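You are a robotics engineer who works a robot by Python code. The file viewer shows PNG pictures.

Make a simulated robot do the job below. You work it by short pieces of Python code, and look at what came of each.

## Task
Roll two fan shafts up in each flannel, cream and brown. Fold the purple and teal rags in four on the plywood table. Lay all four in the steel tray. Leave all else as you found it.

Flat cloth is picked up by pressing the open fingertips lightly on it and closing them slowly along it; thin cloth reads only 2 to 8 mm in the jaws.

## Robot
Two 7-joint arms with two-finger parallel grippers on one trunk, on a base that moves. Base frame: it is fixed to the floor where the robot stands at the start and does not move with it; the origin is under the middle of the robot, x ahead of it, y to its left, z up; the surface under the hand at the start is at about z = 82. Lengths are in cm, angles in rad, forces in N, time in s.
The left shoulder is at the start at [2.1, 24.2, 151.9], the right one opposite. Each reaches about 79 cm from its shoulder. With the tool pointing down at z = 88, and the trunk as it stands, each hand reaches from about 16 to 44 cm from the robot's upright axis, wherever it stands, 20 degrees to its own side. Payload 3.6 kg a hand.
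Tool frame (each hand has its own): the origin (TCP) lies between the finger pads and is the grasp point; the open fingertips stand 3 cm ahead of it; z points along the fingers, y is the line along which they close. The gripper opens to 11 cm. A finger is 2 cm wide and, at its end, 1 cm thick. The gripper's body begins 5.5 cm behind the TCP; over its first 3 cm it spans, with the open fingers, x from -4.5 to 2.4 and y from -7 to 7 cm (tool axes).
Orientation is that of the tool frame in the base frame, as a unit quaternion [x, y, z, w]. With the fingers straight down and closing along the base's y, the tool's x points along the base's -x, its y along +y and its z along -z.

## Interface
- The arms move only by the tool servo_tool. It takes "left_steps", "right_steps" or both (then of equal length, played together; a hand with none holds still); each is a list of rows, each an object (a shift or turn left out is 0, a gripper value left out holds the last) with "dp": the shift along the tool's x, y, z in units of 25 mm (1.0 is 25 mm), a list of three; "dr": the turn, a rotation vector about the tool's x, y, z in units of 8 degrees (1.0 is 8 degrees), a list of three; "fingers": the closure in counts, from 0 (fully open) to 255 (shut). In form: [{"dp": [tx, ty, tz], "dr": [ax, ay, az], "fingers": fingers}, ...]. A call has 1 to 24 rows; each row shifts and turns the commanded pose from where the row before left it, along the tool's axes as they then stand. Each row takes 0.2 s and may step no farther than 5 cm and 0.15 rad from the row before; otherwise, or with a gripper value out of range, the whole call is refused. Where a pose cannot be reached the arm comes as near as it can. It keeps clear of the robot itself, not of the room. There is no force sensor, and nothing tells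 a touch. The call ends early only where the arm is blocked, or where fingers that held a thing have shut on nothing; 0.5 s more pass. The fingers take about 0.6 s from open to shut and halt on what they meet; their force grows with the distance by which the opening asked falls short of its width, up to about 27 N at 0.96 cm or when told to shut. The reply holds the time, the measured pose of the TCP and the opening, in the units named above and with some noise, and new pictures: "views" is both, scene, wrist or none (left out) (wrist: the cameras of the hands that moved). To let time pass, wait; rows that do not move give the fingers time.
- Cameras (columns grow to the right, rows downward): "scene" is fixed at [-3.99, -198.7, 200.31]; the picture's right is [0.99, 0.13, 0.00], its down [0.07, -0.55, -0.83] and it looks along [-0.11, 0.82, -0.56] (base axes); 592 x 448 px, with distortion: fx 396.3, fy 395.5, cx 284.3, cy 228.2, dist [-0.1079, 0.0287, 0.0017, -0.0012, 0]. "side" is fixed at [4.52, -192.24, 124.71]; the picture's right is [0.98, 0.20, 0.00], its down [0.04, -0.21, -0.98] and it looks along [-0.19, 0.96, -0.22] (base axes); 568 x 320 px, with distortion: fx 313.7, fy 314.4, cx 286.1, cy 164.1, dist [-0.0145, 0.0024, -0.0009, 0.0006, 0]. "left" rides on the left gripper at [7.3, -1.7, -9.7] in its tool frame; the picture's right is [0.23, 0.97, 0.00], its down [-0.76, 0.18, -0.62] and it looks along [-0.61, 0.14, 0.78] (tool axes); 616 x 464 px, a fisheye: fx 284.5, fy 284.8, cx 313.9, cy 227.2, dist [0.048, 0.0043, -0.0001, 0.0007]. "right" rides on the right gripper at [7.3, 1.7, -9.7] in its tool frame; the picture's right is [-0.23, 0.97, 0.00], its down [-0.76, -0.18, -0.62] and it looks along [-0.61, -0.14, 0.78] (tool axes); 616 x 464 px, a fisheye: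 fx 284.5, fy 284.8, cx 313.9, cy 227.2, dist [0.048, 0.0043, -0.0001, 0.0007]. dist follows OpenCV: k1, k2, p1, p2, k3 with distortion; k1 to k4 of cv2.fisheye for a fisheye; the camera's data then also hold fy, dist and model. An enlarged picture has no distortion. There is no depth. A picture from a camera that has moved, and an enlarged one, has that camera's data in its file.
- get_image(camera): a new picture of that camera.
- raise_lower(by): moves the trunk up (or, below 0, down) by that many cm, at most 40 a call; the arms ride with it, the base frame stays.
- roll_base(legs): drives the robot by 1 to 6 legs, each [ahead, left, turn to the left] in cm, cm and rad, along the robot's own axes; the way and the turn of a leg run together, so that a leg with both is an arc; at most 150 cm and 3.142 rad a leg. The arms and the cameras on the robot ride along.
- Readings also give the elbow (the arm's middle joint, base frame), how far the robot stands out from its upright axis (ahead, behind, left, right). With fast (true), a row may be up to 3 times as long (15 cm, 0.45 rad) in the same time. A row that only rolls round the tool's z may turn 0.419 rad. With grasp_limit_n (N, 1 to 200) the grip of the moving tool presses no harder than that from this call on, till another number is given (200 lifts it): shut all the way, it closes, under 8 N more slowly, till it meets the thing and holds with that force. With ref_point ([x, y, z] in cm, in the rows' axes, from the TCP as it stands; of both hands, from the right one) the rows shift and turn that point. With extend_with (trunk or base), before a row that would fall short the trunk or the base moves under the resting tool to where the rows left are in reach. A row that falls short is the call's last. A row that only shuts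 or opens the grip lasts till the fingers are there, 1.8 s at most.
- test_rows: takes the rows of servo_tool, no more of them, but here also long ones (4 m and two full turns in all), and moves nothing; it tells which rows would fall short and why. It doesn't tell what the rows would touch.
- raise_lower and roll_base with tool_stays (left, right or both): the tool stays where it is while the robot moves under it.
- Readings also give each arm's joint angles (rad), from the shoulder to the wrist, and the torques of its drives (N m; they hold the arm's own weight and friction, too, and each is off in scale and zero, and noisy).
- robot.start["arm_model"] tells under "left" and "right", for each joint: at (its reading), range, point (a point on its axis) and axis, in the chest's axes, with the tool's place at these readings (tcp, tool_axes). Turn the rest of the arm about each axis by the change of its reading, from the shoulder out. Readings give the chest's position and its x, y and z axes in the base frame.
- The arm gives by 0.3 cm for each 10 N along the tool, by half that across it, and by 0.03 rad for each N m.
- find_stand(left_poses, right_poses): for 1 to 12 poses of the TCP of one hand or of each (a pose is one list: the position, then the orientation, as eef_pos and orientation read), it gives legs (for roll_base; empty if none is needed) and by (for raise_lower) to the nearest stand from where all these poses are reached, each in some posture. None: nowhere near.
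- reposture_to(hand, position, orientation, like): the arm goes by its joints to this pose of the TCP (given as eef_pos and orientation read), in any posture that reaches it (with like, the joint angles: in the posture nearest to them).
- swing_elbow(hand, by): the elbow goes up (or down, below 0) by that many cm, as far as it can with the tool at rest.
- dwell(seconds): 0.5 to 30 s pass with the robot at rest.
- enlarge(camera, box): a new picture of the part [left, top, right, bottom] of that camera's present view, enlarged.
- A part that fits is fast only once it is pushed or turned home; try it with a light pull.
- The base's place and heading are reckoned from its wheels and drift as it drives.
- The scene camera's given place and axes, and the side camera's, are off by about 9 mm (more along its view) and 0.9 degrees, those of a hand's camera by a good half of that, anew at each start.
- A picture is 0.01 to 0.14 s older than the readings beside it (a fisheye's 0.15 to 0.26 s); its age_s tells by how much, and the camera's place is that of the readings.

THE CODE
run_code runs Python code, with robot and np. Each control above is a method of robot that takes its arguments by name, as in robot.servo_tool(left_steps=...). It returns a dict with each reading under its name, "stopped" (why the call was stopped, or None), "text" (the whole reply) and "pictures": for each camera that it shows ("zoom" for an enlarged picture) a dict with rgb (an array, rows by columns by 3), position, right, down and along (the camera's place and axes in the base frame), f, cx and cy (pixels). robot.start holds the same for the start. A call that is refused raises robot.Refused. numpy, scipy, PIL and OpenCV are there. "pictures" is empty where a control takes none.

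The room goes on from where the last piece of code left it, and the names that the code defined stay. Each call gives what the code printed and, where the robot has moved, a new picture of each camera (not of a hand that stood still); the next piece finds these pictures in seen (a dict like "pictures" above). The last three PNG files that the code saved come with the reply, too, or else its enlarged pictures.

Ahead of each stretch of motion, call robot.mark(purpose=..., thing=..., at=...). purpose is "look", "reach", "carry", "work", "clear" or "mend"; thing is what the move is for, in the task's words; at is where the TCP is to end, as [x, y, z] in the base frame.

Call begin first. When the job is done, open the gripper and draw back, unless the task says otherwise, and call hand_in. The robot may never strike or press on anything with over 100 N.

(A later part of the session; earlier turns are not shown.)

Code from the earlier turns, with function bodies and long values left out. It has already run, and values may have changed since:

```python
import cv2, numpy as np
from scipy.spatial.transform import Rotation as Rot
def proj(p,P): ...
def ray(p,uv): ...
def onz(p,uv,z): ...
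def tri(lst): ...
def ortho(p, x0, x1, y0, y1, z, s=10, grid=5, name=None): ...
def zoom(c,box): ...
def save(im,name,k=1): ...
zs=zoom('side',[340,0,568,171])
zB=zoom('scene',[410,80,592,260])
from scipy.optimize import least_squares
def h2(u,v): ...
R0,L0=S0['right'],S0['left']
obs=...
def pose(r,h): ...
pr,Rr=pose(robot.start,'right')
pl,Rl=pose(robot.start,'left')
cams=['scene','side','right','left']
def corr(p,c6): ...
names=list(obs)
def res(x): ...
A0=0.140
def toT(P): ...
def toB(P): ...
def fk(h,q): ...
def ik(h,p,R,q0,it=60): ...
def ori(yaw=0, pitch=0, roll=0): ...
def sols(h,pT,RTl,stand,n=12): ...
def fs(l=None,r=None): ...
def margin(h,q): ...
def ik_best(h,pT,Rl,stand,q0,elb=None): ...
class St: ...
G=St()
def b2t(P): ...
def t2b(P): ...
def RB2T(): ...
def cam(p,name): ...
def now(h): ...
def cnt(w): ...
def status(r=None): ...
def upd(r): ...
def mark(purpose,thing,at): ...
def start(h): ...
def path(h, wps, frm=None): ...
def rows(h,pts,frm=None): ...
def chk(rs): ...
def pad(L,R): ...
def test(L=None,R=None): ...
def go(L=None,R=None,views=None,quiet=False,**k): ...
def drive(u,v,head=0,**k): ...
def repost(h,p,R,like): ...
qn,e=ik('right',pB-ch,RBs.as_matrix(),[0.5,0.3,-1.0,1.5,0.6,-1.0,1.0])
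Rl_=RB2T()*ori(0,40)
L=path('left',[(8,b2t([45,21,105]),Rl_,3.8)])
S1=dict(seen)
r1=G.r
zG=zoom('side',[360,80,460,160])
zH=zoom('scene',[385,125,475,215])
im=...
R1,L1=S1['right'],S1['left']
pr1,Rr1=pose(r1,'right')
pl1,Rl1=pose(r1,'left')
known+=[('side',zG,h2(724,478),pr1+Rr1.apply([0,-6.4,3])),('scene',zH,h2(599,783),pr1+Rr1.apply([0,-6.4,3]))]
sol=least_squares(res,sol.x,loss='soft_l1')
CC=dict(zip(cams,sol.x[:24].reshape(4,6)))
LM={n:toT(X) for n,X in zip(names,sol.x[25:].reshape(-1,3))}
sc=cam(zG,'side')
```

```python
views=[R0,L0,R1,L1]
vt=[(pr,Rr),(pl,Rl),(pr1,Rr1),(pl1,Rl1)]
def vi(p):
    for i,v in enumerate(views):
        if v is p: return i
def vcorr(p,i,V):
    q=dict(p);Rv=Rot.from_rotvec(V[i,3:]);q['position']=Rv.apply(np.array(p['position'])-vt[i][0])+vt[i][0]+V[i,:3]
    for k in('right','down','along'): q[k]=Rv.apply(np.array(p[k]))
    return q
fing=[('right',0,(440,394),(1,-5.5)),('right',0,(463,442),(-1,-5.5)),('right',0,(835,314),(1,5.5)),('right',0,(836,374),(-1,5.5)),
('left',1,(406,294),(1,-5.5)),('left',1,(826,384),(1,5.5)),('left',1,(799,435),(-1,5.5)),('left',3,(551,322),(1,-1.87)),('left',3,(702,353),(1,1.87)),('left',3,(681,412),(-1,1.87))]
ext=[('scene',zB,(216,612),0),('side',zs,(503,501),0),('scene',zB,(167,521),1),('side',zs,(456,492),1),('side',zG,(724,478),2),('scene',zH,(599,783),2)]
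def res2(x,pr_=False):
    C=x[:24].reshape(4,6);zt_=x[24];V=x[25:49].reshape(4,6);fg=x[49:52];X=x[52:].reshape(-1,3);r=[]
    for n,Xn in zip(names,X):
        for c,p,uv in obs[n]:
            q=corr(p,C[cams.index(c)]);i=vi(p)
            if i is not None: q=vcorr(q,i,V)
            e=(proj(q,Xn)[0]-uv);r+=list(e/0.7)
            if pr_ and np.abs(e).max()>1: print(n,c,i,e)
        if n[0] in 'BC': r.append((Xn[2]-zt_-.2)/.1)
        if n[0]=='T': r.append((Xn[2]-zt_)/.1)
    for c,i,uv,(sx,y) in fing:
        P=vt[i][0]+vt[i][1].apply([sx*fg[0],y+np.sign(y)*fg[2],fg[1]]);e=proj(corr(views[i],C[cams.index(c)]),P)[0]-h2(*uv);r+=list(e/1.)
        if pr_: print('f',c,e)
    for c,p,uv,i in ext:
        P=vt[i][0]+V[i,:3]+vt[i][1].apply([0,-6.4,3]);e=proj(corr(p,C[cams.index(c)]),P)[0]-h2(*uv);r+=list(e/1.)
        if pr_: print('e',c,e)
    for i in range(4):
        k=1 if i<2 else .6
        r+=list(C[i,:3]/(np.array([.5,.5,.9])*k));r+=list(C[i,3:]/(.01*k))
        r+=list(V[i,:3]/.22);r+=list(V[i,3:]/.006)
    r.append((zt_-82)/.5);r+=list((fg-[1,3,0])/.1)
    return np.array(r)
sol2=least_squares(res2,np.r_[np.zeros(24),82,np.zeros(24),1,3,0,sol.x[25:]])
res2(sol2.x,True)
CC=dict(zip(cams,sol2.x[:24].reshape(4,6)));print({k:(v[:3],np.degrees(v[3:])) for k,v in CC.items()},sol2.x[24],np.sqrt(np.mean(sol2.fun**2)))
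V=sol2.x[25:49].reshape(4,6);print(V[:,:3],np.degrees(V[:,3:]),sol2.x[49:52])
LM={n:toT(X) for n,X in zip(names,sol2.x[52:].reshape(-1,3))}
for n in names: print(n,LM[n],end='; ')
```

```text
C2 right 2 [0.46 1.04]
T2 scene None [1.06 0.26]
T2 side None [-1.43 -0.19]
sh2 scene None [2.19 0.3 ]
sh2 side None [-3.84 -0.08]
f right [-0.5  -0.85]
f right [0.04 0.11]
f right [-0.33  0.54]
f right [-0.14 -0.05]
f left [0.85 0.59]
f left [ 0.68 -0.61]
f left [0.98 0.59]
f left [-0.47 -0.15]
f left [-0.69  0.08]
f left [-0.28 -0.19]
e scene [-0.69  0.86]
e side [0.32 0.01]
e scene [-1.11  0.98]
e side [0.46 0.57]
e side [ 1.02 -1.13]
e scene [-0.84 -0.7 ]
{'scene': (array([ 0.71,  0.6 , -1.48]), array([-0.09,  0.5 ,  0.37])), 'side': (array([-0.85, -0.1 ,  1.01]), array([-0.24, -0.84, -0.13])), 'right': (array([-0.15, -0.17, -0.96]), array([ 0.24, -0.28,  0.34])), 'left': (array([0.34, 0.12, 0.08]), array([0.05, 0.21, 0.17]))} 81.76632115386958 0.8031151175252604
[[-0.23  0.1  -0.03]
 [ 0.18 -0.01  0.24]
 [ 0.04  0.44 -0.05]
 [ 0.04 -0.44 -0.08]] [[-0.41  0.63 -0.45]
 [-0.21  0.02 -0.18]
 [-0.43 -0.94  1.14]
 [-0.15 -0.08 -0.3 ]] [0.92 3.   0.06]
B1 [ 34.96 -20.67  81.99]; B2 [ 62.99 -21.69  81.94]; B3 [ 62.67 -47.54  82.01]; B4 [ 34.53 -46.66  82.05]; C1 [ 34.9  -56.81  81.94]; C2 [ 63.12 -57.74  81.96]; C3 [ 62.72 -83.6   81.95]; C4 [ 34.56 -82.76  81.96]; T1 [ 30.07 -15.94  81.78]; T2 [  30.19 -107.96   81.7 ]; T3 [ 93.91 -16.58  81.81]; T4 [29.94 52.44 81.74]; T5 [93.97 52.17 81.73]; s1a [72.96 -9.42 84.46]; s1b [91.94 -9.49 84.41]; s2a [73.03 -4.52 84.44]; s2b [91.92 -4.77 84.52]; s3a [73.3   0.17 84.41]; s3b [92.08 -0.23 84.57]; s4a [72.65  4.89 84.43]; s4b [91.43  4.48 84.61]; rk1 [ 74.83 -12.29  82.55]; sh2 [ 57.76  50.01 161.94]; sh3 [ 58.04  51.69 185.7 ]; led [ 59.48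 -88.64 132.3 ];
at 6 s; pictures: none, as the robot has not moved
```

```python
ZT=81.8
mark('reach','fan shaft',[55,-17.5,105])
drive(10,-2.5,0);status()
upd(robot.raise_lower(by=-36,tool_stays='both'));status();print(G.r['text'])
```

```text
left [ 52.87  17.91 105.02] z [ 0.64 -0.01 -0.77] y [0.02 1.   0.  ] w 3.74 q [ 0.15  0.46 -0.63  1.67  0.29 -1.14  1.08] tq [ 7.57  1.9   3.34  4.27 -0.55  0.19  0.01] elb [ 17.  34. 124.]
right [ 52.04 -18.11 104.96] z [ 0.64 -0.02 -0.77] y [ 0.02  1.   -0.  ] w 11.0 q [ 0.24  0.37 -0.79  1.62  0.24 -1.24  1.25] tq [ 8.91  1.76  3.02  6.19 -0.39  0.26  0.  ] elb [ 18. -36. 123.]
base [ 7.42 -1.9 ] -0.02 chest [  7.58  -2.   151.89] [ 0.99  0.11 -0.  ] stopped stopped in leg 1: the robot was blocked (the scanner: something stands in the base's way); the commanded pose is now the measured one t 10.4
left [ 52.92  17.91 105.12] z [ 0.64 -0.01 -0.77] y [0.02 1.   0.  ] w 3.74 q [ 0.41  0.32 -0.3   2.36  1.1  -2.42  1.38] tq [ 8.03  0.8   2.25  2.65 -0.54  0.14  0.01] elb [25. 31. 98.]
right [ 52.08 -18.06 105.05] z [ 0.64 -0.02 -0.77] y [ 0.02  1.   -0.  ] w 11.0 q [ 0.41  0.07 -0.4   2.3   0.9  -2.51  1.35] tq [ 8.77  0.15  0.79  4.44 -0.29  0.29  0.01] elb [ 24. -28.  97.]
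base [ 7.43 -1.91] -0.02 chest [ 10.64  -2.09 126.17] [ 0.99  0.11 -0.09] stopped None t 14.8
time_s: 14.8
left_eef_pos: [49.9, 25.12, 105.12]
left_orientation: [-0.055, 0.938, 0.021, 0.341]
left_grip_width: 3.74
left_joint angles: [0.407, 0.316, -0.304, 2.356, 1.096, -2.423, 1.384]
left_joint torques: [8.03, 0.8, 2.25, 2.65, -0.54, 0.14, 0.01]
left_elbow: [20.9, 33.81, 98.4]
left hand out of reach, approached as far as the arm can: row 1
right_eef_pos: [54.09, -10.62, 105.05]
right_orientation: [-0.055, 0.939, 0.019, 0.34]
right_grip_width: 11.0
right_joint angles: [0.414, 0.068, -0.4, 2.302, 0.901, -2.506, 1.354]
right_joint torques: [8.77, 0.15, 0.79, 4.44, -0.29, 0.29, 0.01]
right_elbow: [28.01, -23.88, 97.31]
trunk travel left (down, up): [-37.5, 38.8]
robot x, y, heading: [7.62, -0.85, 0.12]
stands out: [48.0, 32.0, 40.0, 32.0]
chest position: [10.83, -0.58, 126.17]
chest axes: [[0.9895, 0.1137, -0.0892], [-0.1141, 0.9935, 0.0], [0.0887, 0.0102, 0.996]]
at 15 s; pictures: scene, right, left, side
```

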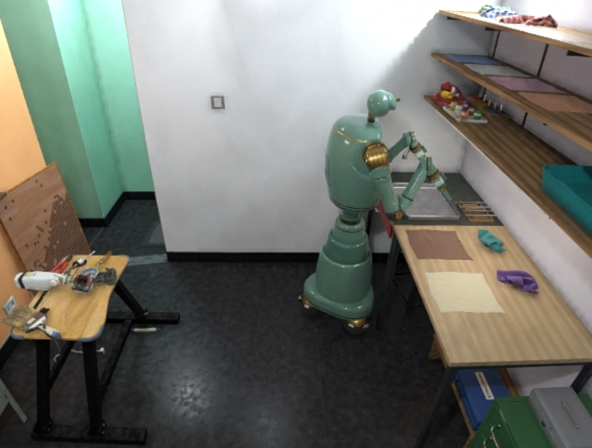

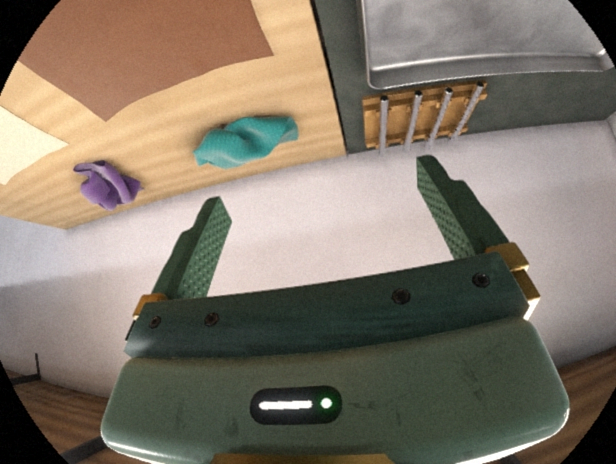

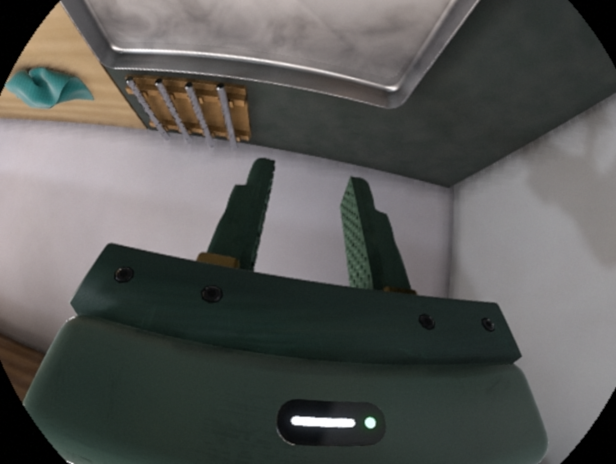

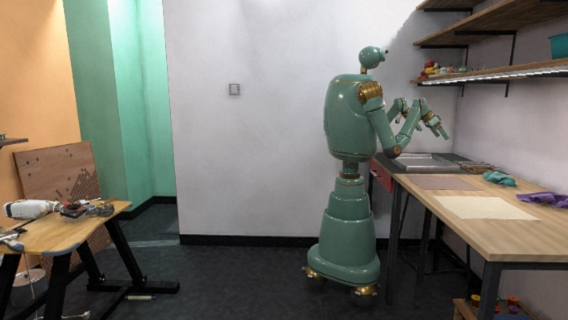

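```python
def tcp(tip,R): return np.array(tip,float)-R.apply([0,0,3.])
Rg=ori(0,40)
R_=path('right',[(7,[69,-9.6,95],Rg,3.7)])
L_=path('left',[(7,[66,10,98],Rg,None)])
test(L_,R_)
mark('reach','fan shaft',R_[-1][0]);go(L_,R_)
upd(robot.raise_lower(by=-7,tool_stays='both'));status()
def overlay(p,name,pts,fn,k=2,lines=()):
    q=cam(p,name);im=cv2.resize(p['rgb'],None,fx=k,fy=k,interpolation=cv2.INTER_CUBIC)
    for n,P in (pts.items() if isinstance(pts,dict) else enumerate(pts)):
        uv=proj(q,P)[0]*k+(k-1)/2
        if np.all(np.abs(uv)<5000):
            cv2.circle(im,tuple(int(round(a)) for a in uv),3,(255,0,0),1);cv2.putText(im,str(n),(int(uv[0])+5,int(uv[1])-4),0,.4,(255,0,0),1)
    for a,b in lines:
        uv=proj(q,np.linspace(a,b,20))*k+(k-1)/2
        cv2.polylines(im,[np.round(uv).astype(np.int32)],False,(0,255,0),1)
    if fn: save(im,fn)
    return im
def pic(c): return robot.get_image(camera=c)['pictures'][c]
pR=pic('right');pL=pic('left')
overlay(pR,'right',LM,'a.png');overlay(pL,'left',LM,'b.png');
```

```text
left 7 (np.float64(2.41), np.float64(0.003)) right 7 (np.float64(3.06), np.float64(0.003)) every row is in reach
left err [-0.13  0.04 -0.04] 0.4 w 3.74
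right err [-0.02 -0.07 -0.03] 0.4 w 3.72
left [65.95  9.99 97.97] z [ 0.64  0.   -0.77] y [0. 1. 0.] w 3.74 q [ 0.76  0.14 -0.49  1.84  0.8  -2.13  1.26] tq [12.04 -1.68  2.72  3.49 -0.52  0.19  0.  ] elb [35. 24. 95.]
right [69.02 -9.62 94.97] z [ 0.64 -0.   -0.77] y [ 0.  1. -0.] w 3.72 q [ 0.87  0.02 -0.63  1.54  0.64 -1.88  1.21] tq [14.37 -0.95  2.53  5.74 -0.39  0.36  0.01] elb [ 36. -26.  97.]
base [ 7.42 -1.9 ] -0.02 chest [ 12.51  -2.12 119.4 ] [ 0.98  0.11 -0.14] stopped None t 18.6
at 19 s; pictures: scene, right, left, side, a.png, b.png
```

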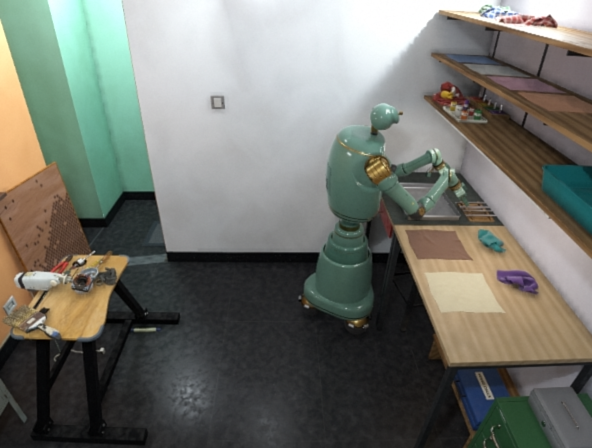

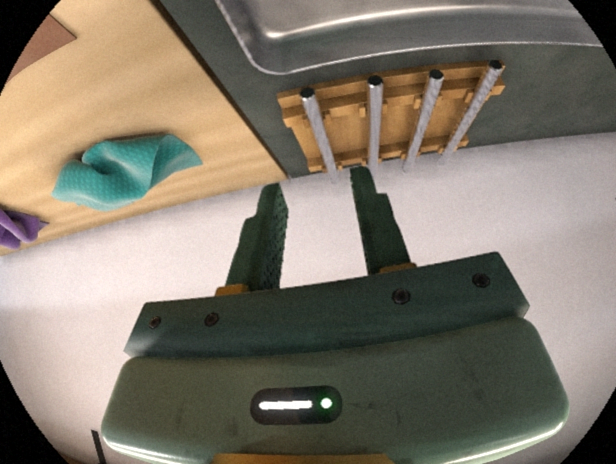

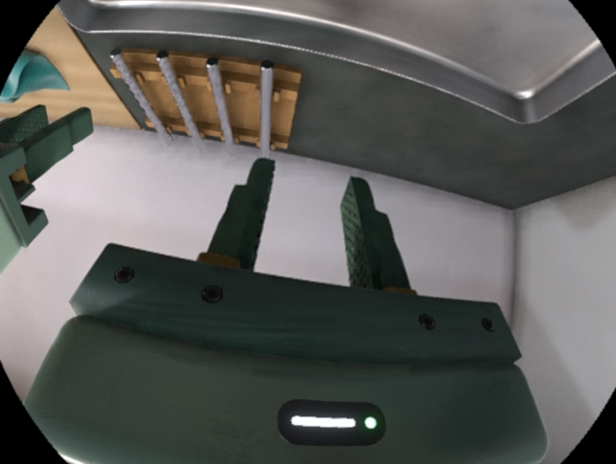

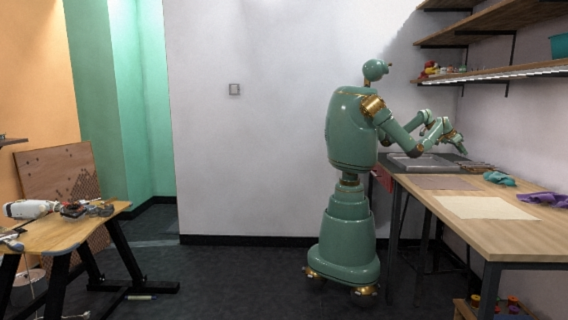

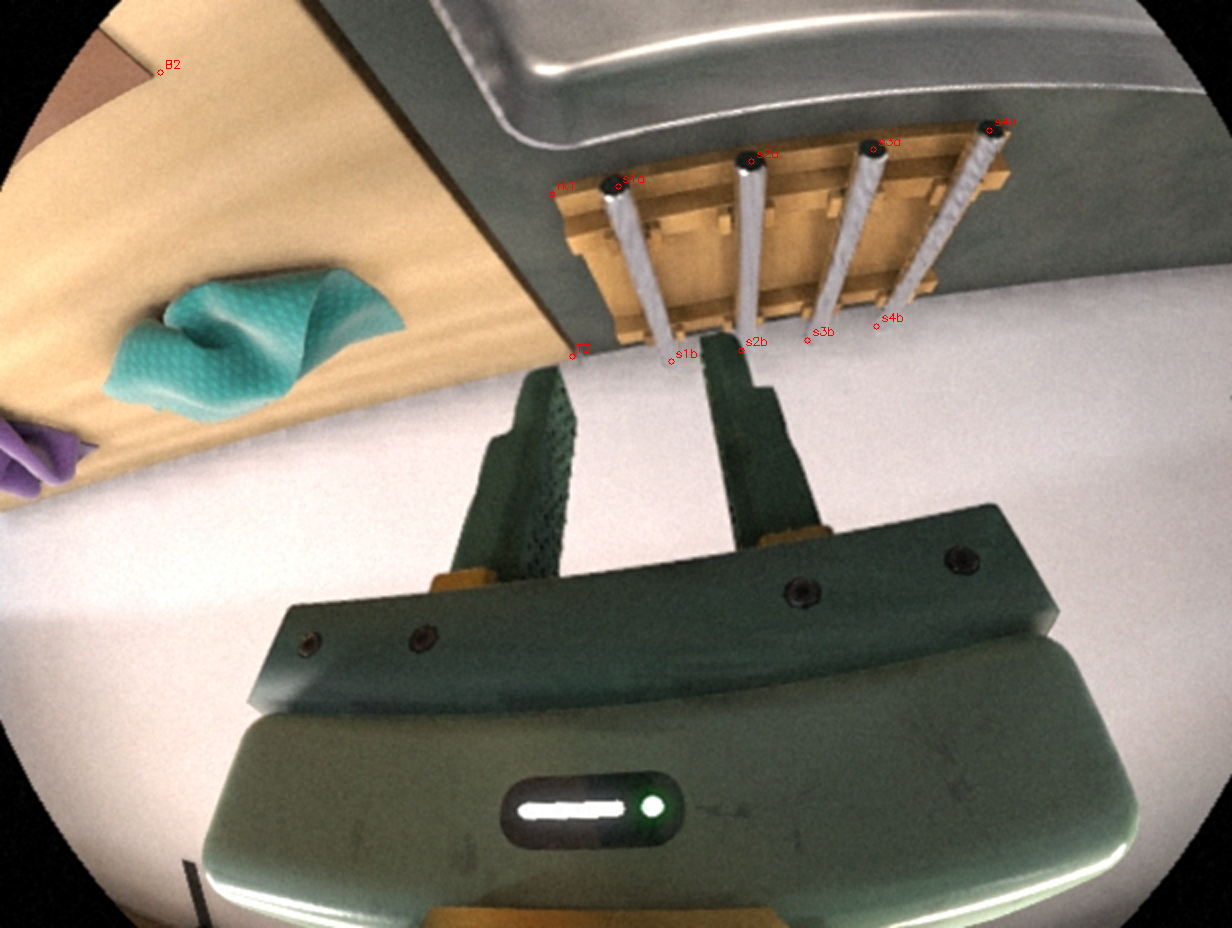

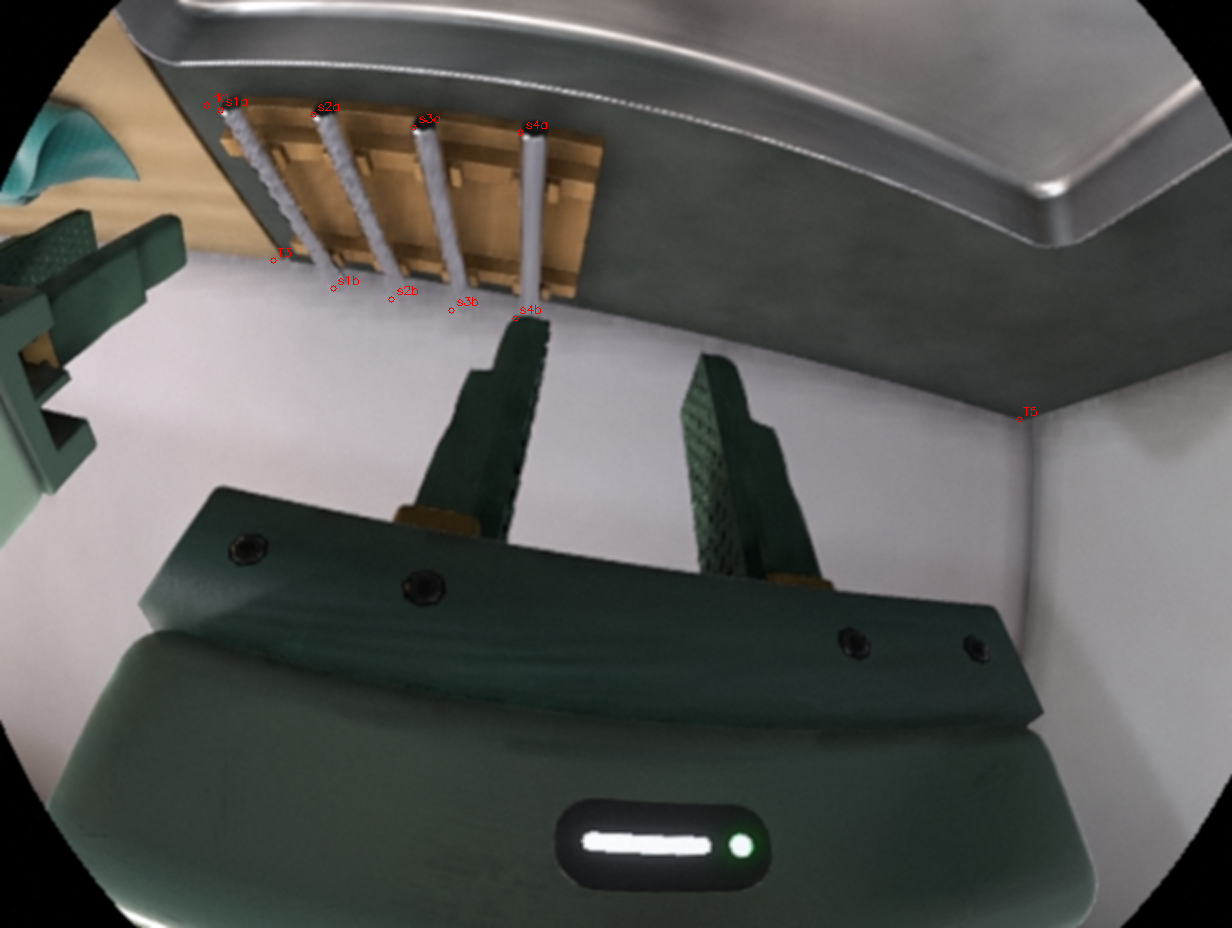

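```python
R_=path('right',[(4,tcp([79,-9.5,87.5],Rg),Rg,None),(4,tcp([80.8,-9.5,84.1],Rg),Rg,None)])
test(R=R_)
mark('reach','fan shaft',R_[-1][0]);go(R=R_);status()
pR=pic('right');overlay(pR,'right',LM,'a.png')
zoom('side',[440,130,520,190]);z=zoom('scene',[440,175,510,230]);save(z,'b.png',2)
```

```text
right 8 (np.float64(3.07), np.float64(0.001)) every row is in reach
right err [ 0.04 -0.06 -0.02] 0.2 w 3.72
left [65.95  9.99 97.92] z [ 0.64  0.   -0.77] y [0. 1. 0.] w 3.74 q [ 0.76  0.14 -0.49  1.84  0.8  -2.13  1.26] tq [12.42 -1.82  2.77  3.71 -0.45  0.13  0.02] elb [35. 24. 95.]
right [78.91 -9.56 86.38] z [ 0.64 -0.   -0.77] y [-0.  1. -0.] w 3.72 q [ 1.12 -0.09 -0.76  0.71  0.48 -1.13  0.94] tq [18.17 -1.6   2.07  5.92 -0.29  0.44 -0.02] elb [ 41. -22. 104.]
base [ 7.43 -1.91] -0.02 chest [ 12.51  -2.13 119.39] [ 0.98  0.11 -0.14] stopped None t 20.6
at 21 s; pictures: scene, right, side, a.png, b.png
```

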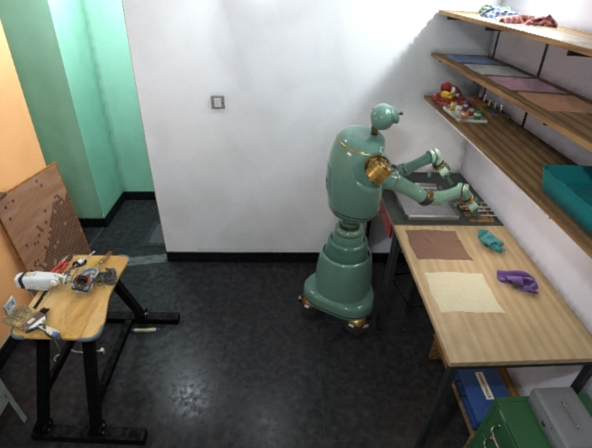

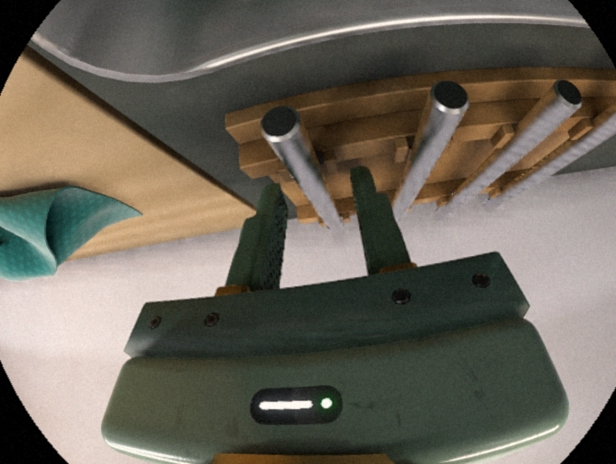

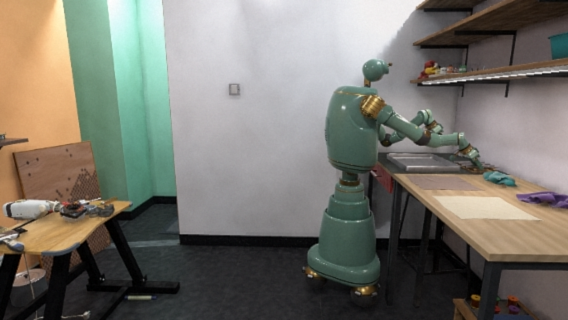

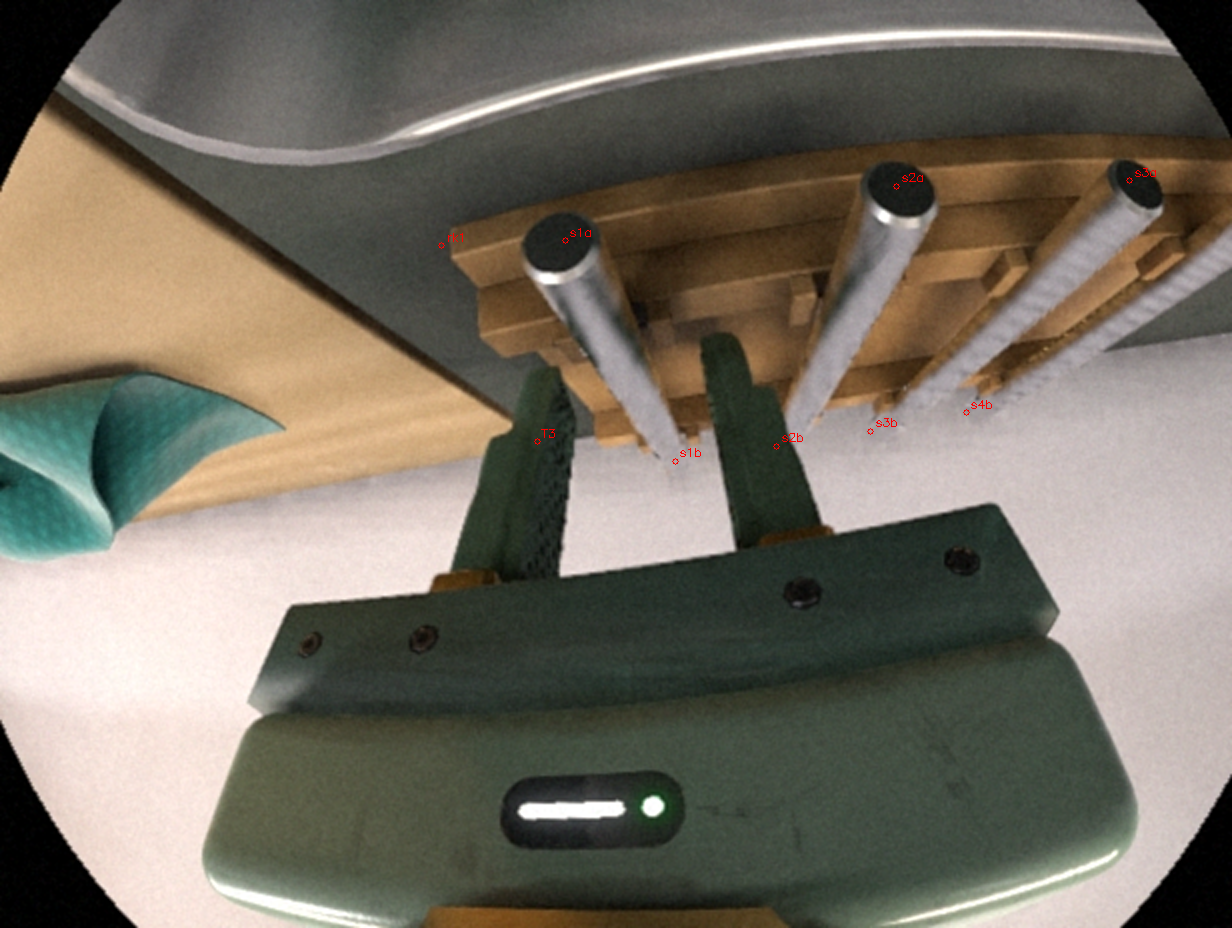

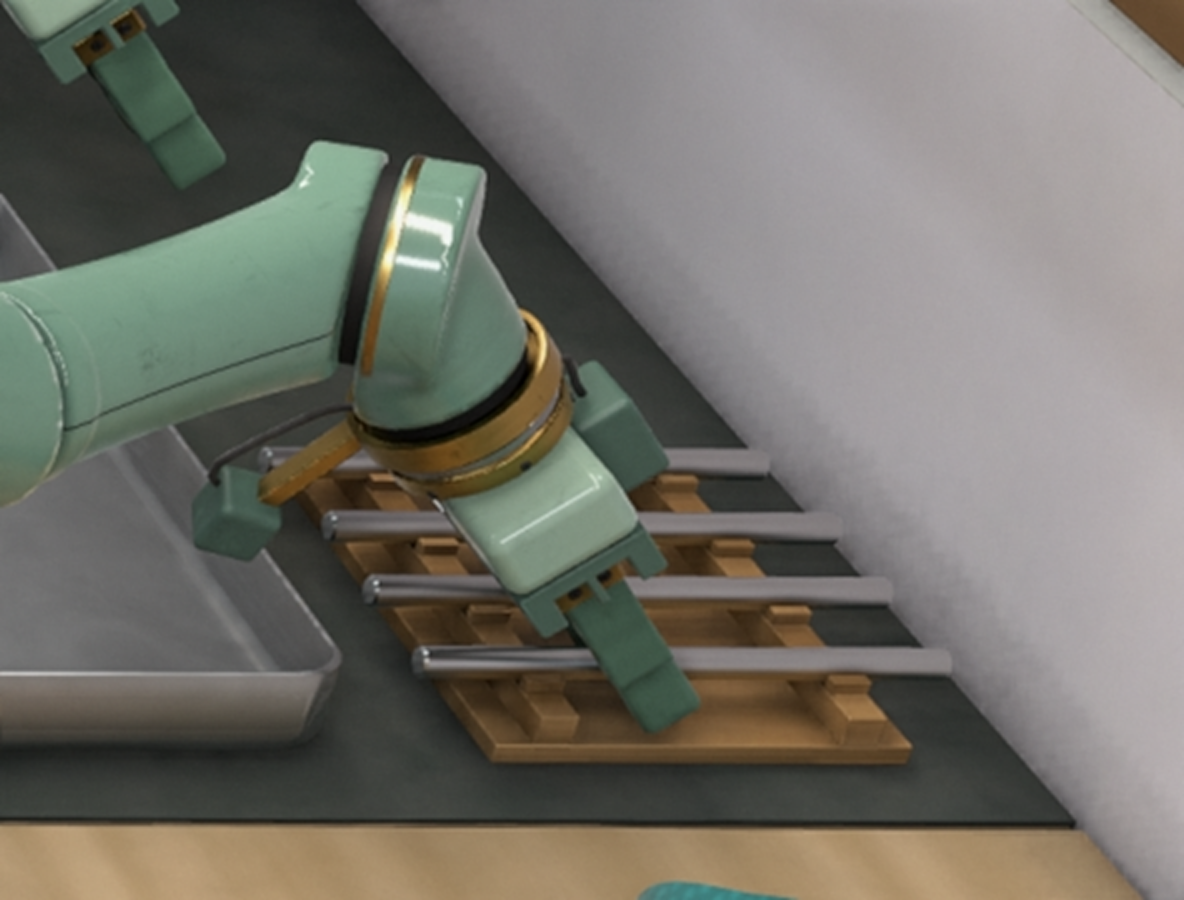

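```python
p,R=now('right')
mark('reach','fan shaft',p)
go(R=[(p,Rg,0)])
R_=path('right',[(3,p+[-.5,0,4],Rg,None),(7,[62,-19,96],Rg,None)])
L_=path('left',[(3,None,None,None),(5,tcp([78,5.3,88],Rg),Rg,None),(4,tcp([80.4,5.3,84.1],Rg),Rg,None)])
test(L_,R_)
mark('reach','fan shaft',L_[-1][0]);go(L_,R_);status()
pL=pic('left');overlay(pL,'left',LM,'a.png');
```

```text
right err [0.01 0.05 0.04] 0.5 w 1.13
left 12 (np.float64(3.69), np.float64(0.001)) right 12 (np.float64(4.34), np.float64(0.003)) every row is in reach
left err [ 0.03 -0.    0.07] 0.2 w 3.74
right err [-0.07  0.08  0.08] 0.6 w 1.13
left [78.5   5.3  86.47] z [ 0.64 -0.   -0.77] y [-0.  1. -0.] w 3.74 q [ 1.05  0.01 -0.72  0.9   0.49 -1.25  1.01] tq [16.21 -3.    3.    3.99 -0.49  0.25  0.01] elb [ 41.  20. 101.]
right [ 61.93 -18.92  96.08] z [ 0.64 -0.01 -0.77] y [ 0.01  1.   -0.01] w 1.13 q [ 0.65  0.22 -0.47  2.    0.85 -2.13  1.24] tq [12.61  0.87  2.9   6.2  -0.45  0.34  0.02] elb [ 31. -32.  93.]
base [ 7.42 -1.9 ] -0.02 chest [ 12.58  -2.14 119.18] [ 0.98  0.11 -0.14] stopped None t 24.8
at 25 s; pictures: scene, right, left, side, a.png
```

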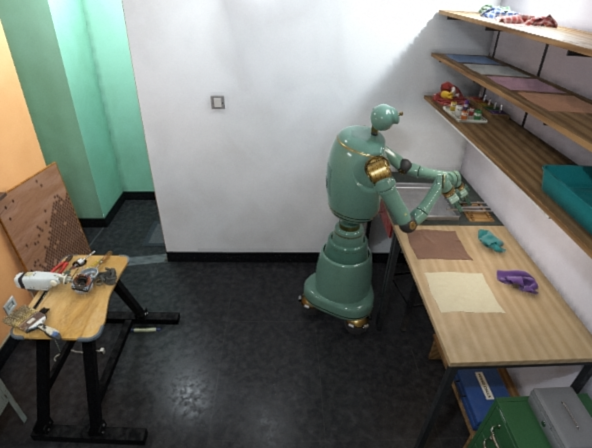

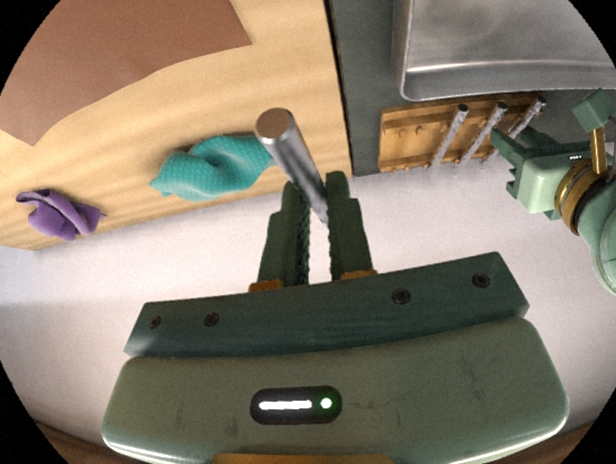

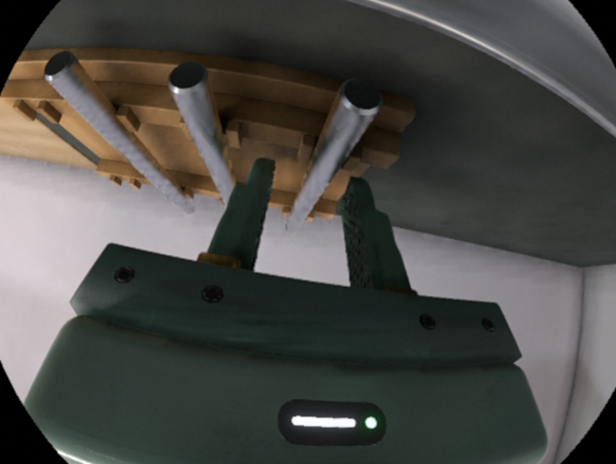

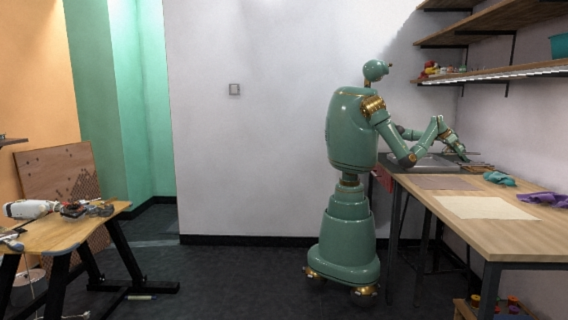

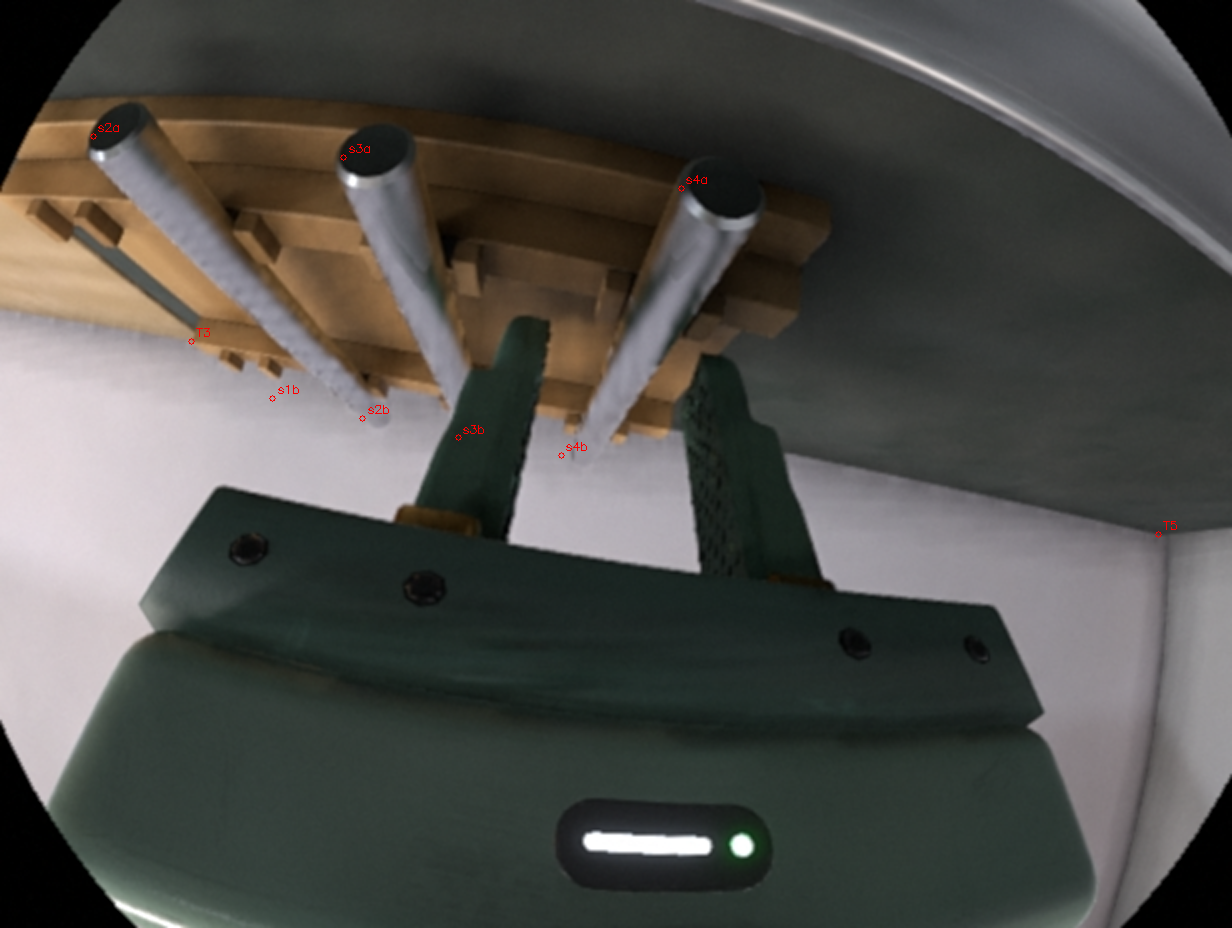

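```python
p,R=now('left')
mark('reach','fan shaft',p)
go(L=[(p,Rg,0)])
L_=path('left',[(3,p+[-.5,0,4],Rg,None),(7,[62,16,98],ori(-20,40),None)])
test(L_)
mark('carry','fan shafts to the cream flannel',L_[-1][0]);go(L_);status()
if G.r['left_grip_width']>.8:
    mark('carry','fan shafts to the cream flannel',[61,-87,96])
    drive(6,-70.3,0);status()
pR=pic('right');pL=pic('left')
overlay(pR,'right',LM,'a.png');overlay(pL,'left',LM,'b.png');
```

```text
left err [-0.04  0.04  0.03] 0.2 w 1.13
left 10 (np.float64(4.51), np.float64(0.05)) every row is in reach
left err [ 0.11 -0.08  0.04] 0.6 w 1.13
left [62.11 15.92 98.04] z [ 0.6  -0.22 -0.77] y [0.35 0.94 0.  ] w 1.13 q [ 0.7   0.52 -0.44  2.06  1.21 -1.94  0.98] tq [11.72  3.02  5.1   3.12 -0.48  0.36  0.03] elb [32. 36. 97.]
right [ 61.94 -18.97  96.01] z [ 0.64 -0.01 -0.77] y [ 0.01  1.   -0.01] w 1.13 q [ 0.65  0.22 -0.47  2.    0.85 -2.13  1.24] tq [13.09  0.53  2.82  5.88 -0.33  0.35  0.01] elb [ 31. -32.  93.]
base [ 7.43 -1.91] -0.022 chest [ 12.66  -2.16 119.12] [ 0.98  0.11 -0.14] stopped None t 27.9
left [61.99 14.46 98.01] z [ 0.6  -0.22 -0.77] y [0.35 0.94 0.  ] w 1.13 q [ 0.69  0.52 -0.44  2.06  1.2  -1.93  0.97] tq [11.75  2.15  4.96  3.36 -0.51  0.33  0.01] elb [32. 34. 97.]
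right [ 61.85 -20.43  96.04] z [ 0.64 -0.01 -0.77] y [ 0.01  1.   -0.01] w 1.13 q [ 0.65  0.22 -0.47  2.    0.85 -2.13  1.24] tq [13.01  1.    2.96  5.83 -0.41  0.34  0.01] elb [ 31. -34.  93.]
base [ 7.13 -3.82] -0.022 chest [ 12.59  -3.63 119.12] [ 0.98  0.11 -0.14] stopped stopped in leg 1: the robot was blocked (the scanner: something stands in the base's way); the commanded pose is now the measured one t 30.6
at 31 s; pictures: scene, right, left, side, a.png, b.png
```

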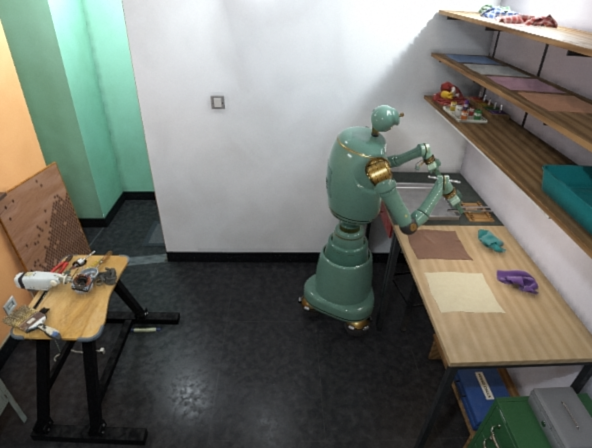

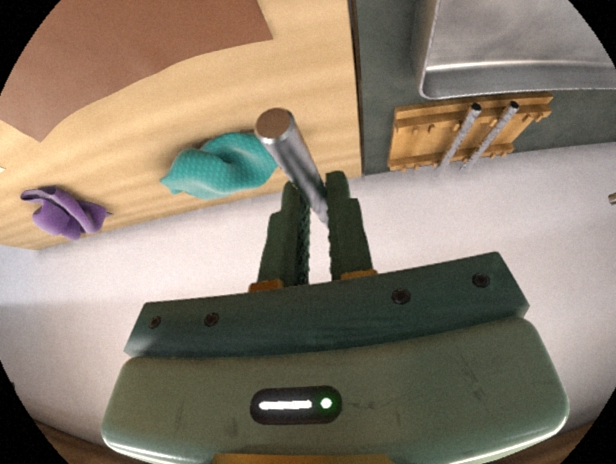

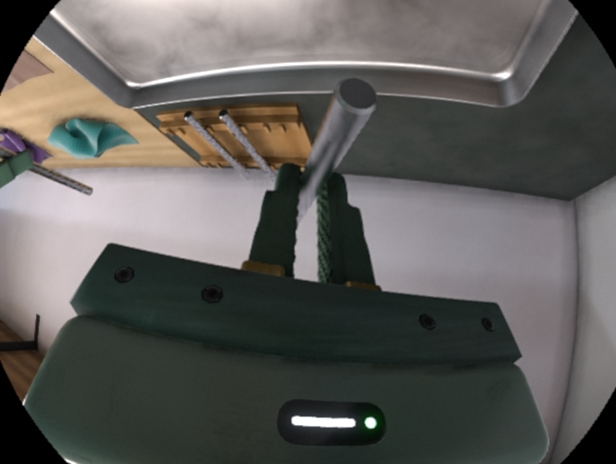

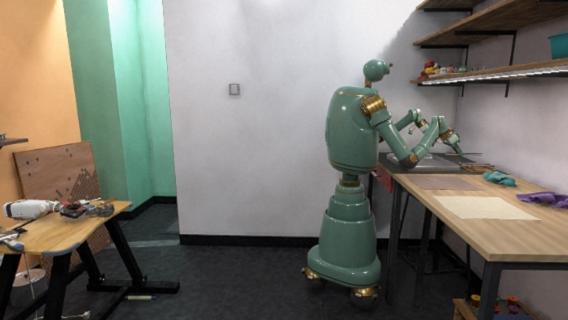

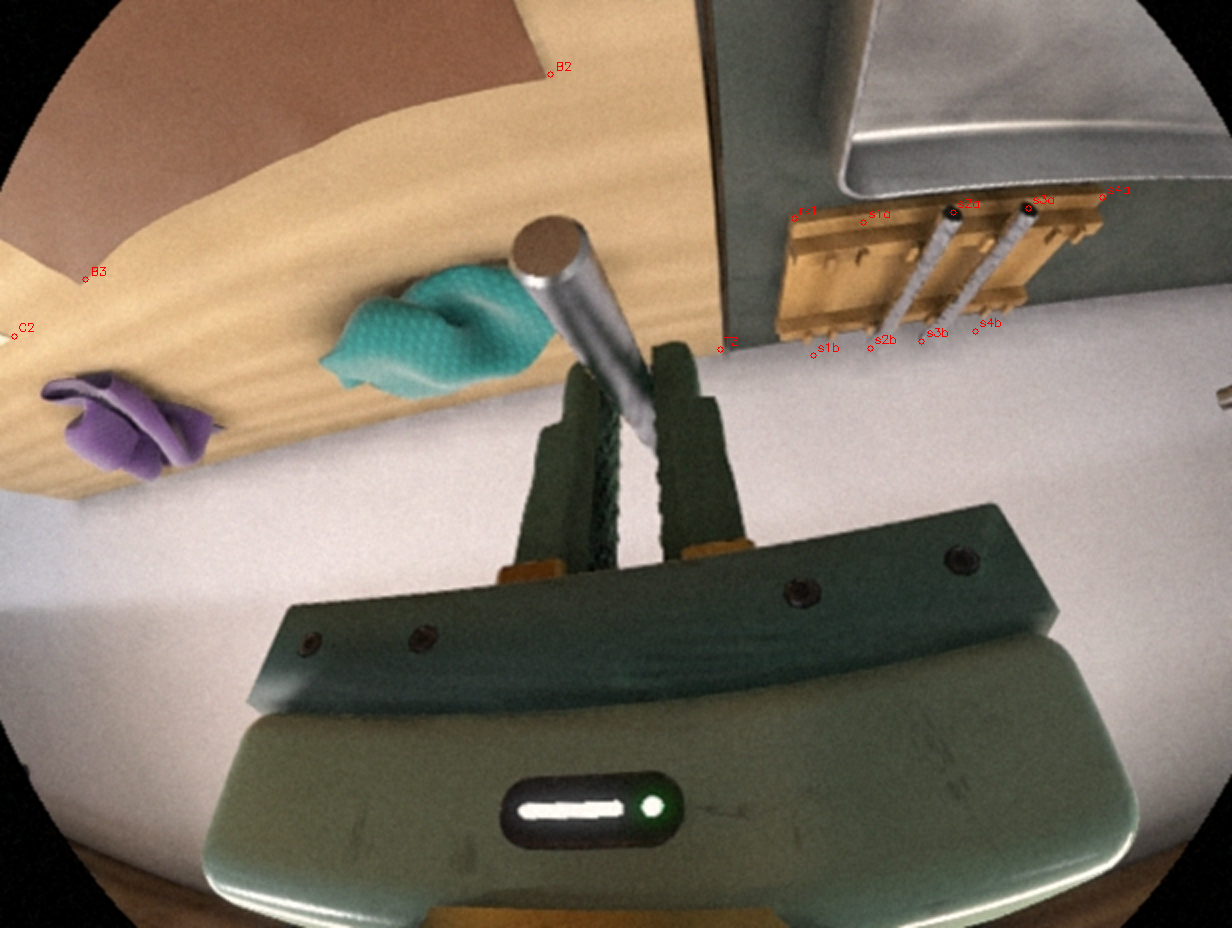

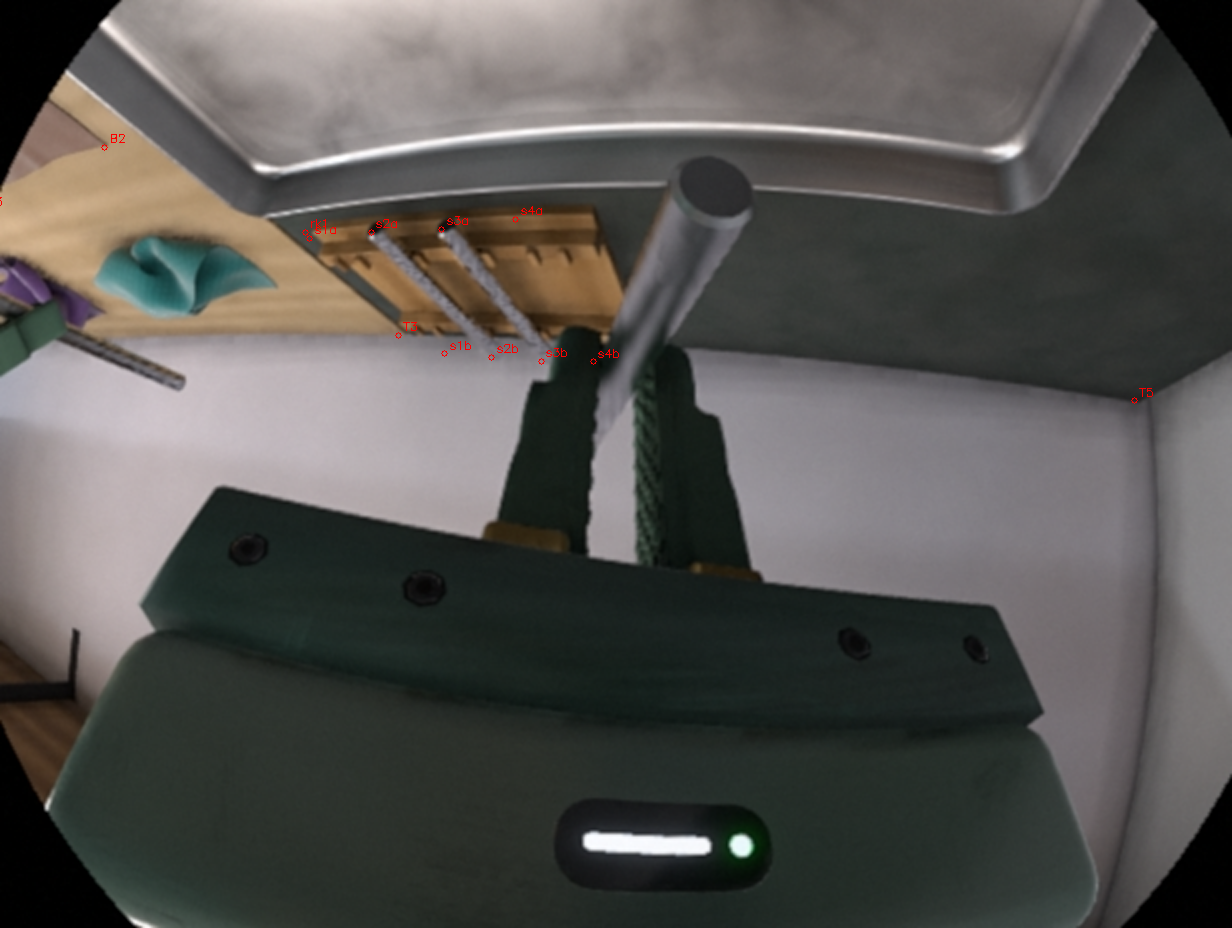

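```python
def drive(*wps,**k):
    x,y,a=G.r['robot x, y, heading'];legs=[]
    for u,v,head in wps:
        P=t2b([u,v,0]);a1=head+A0-G.D[2];da=a1-a
        d=Rot.from_euler('z',-(a+da/2)).apply([P[0]-x,P[1]-y,0]);legs.append([float(d[0]),float(d[1]),float(da)]);x,y,a=P[0],P[1],a1
    return upd(robot.roll_base(legs=legs,**k))
mark('carry','fan shafts to the cream flannel',[61,-87,96])
drive((2,-6,0),(2,-56,0),(6,-70.3,0));status()
pR=pic('right');pL=pic('left')
overlay(pR,'right',LM,'a.png');overlay(pL,'left',LM,'b.png');
```

```text
left [ 60.65 -47.44  98.  ] z [ 0.61 -0.2  -0.77] y [0.32 0.95 0.  ] w 1.13 q [ 0.69  0.52 -0.44  2.06  1.2  -1.93  0.97] tq [12.19  2.29  4.76  3.09 -0.6   0.25  0.06] elb [ 30. -28.  97.]
right [ 61.51 -82.31  96.02] z [ 0.64  0.01 -0.77] y [-0.02  1.   -0.  ] w 1.13 q [ 0.65  0.22 -0.47  2.    0.85 -2.13  1.24] tq [12.97  1.19  3.17  5.92 -0.3   0.43 -0.03] elb [ 31. -97.  93.]
base [  6.44 -66.63] 0.006 chest [ 11.79 -66.97 119.12] [ 0.98  0.14 -0.14] stopped None t 35.5
at 36 s; pictures: scene, right, left, side, a.png, b.png
```

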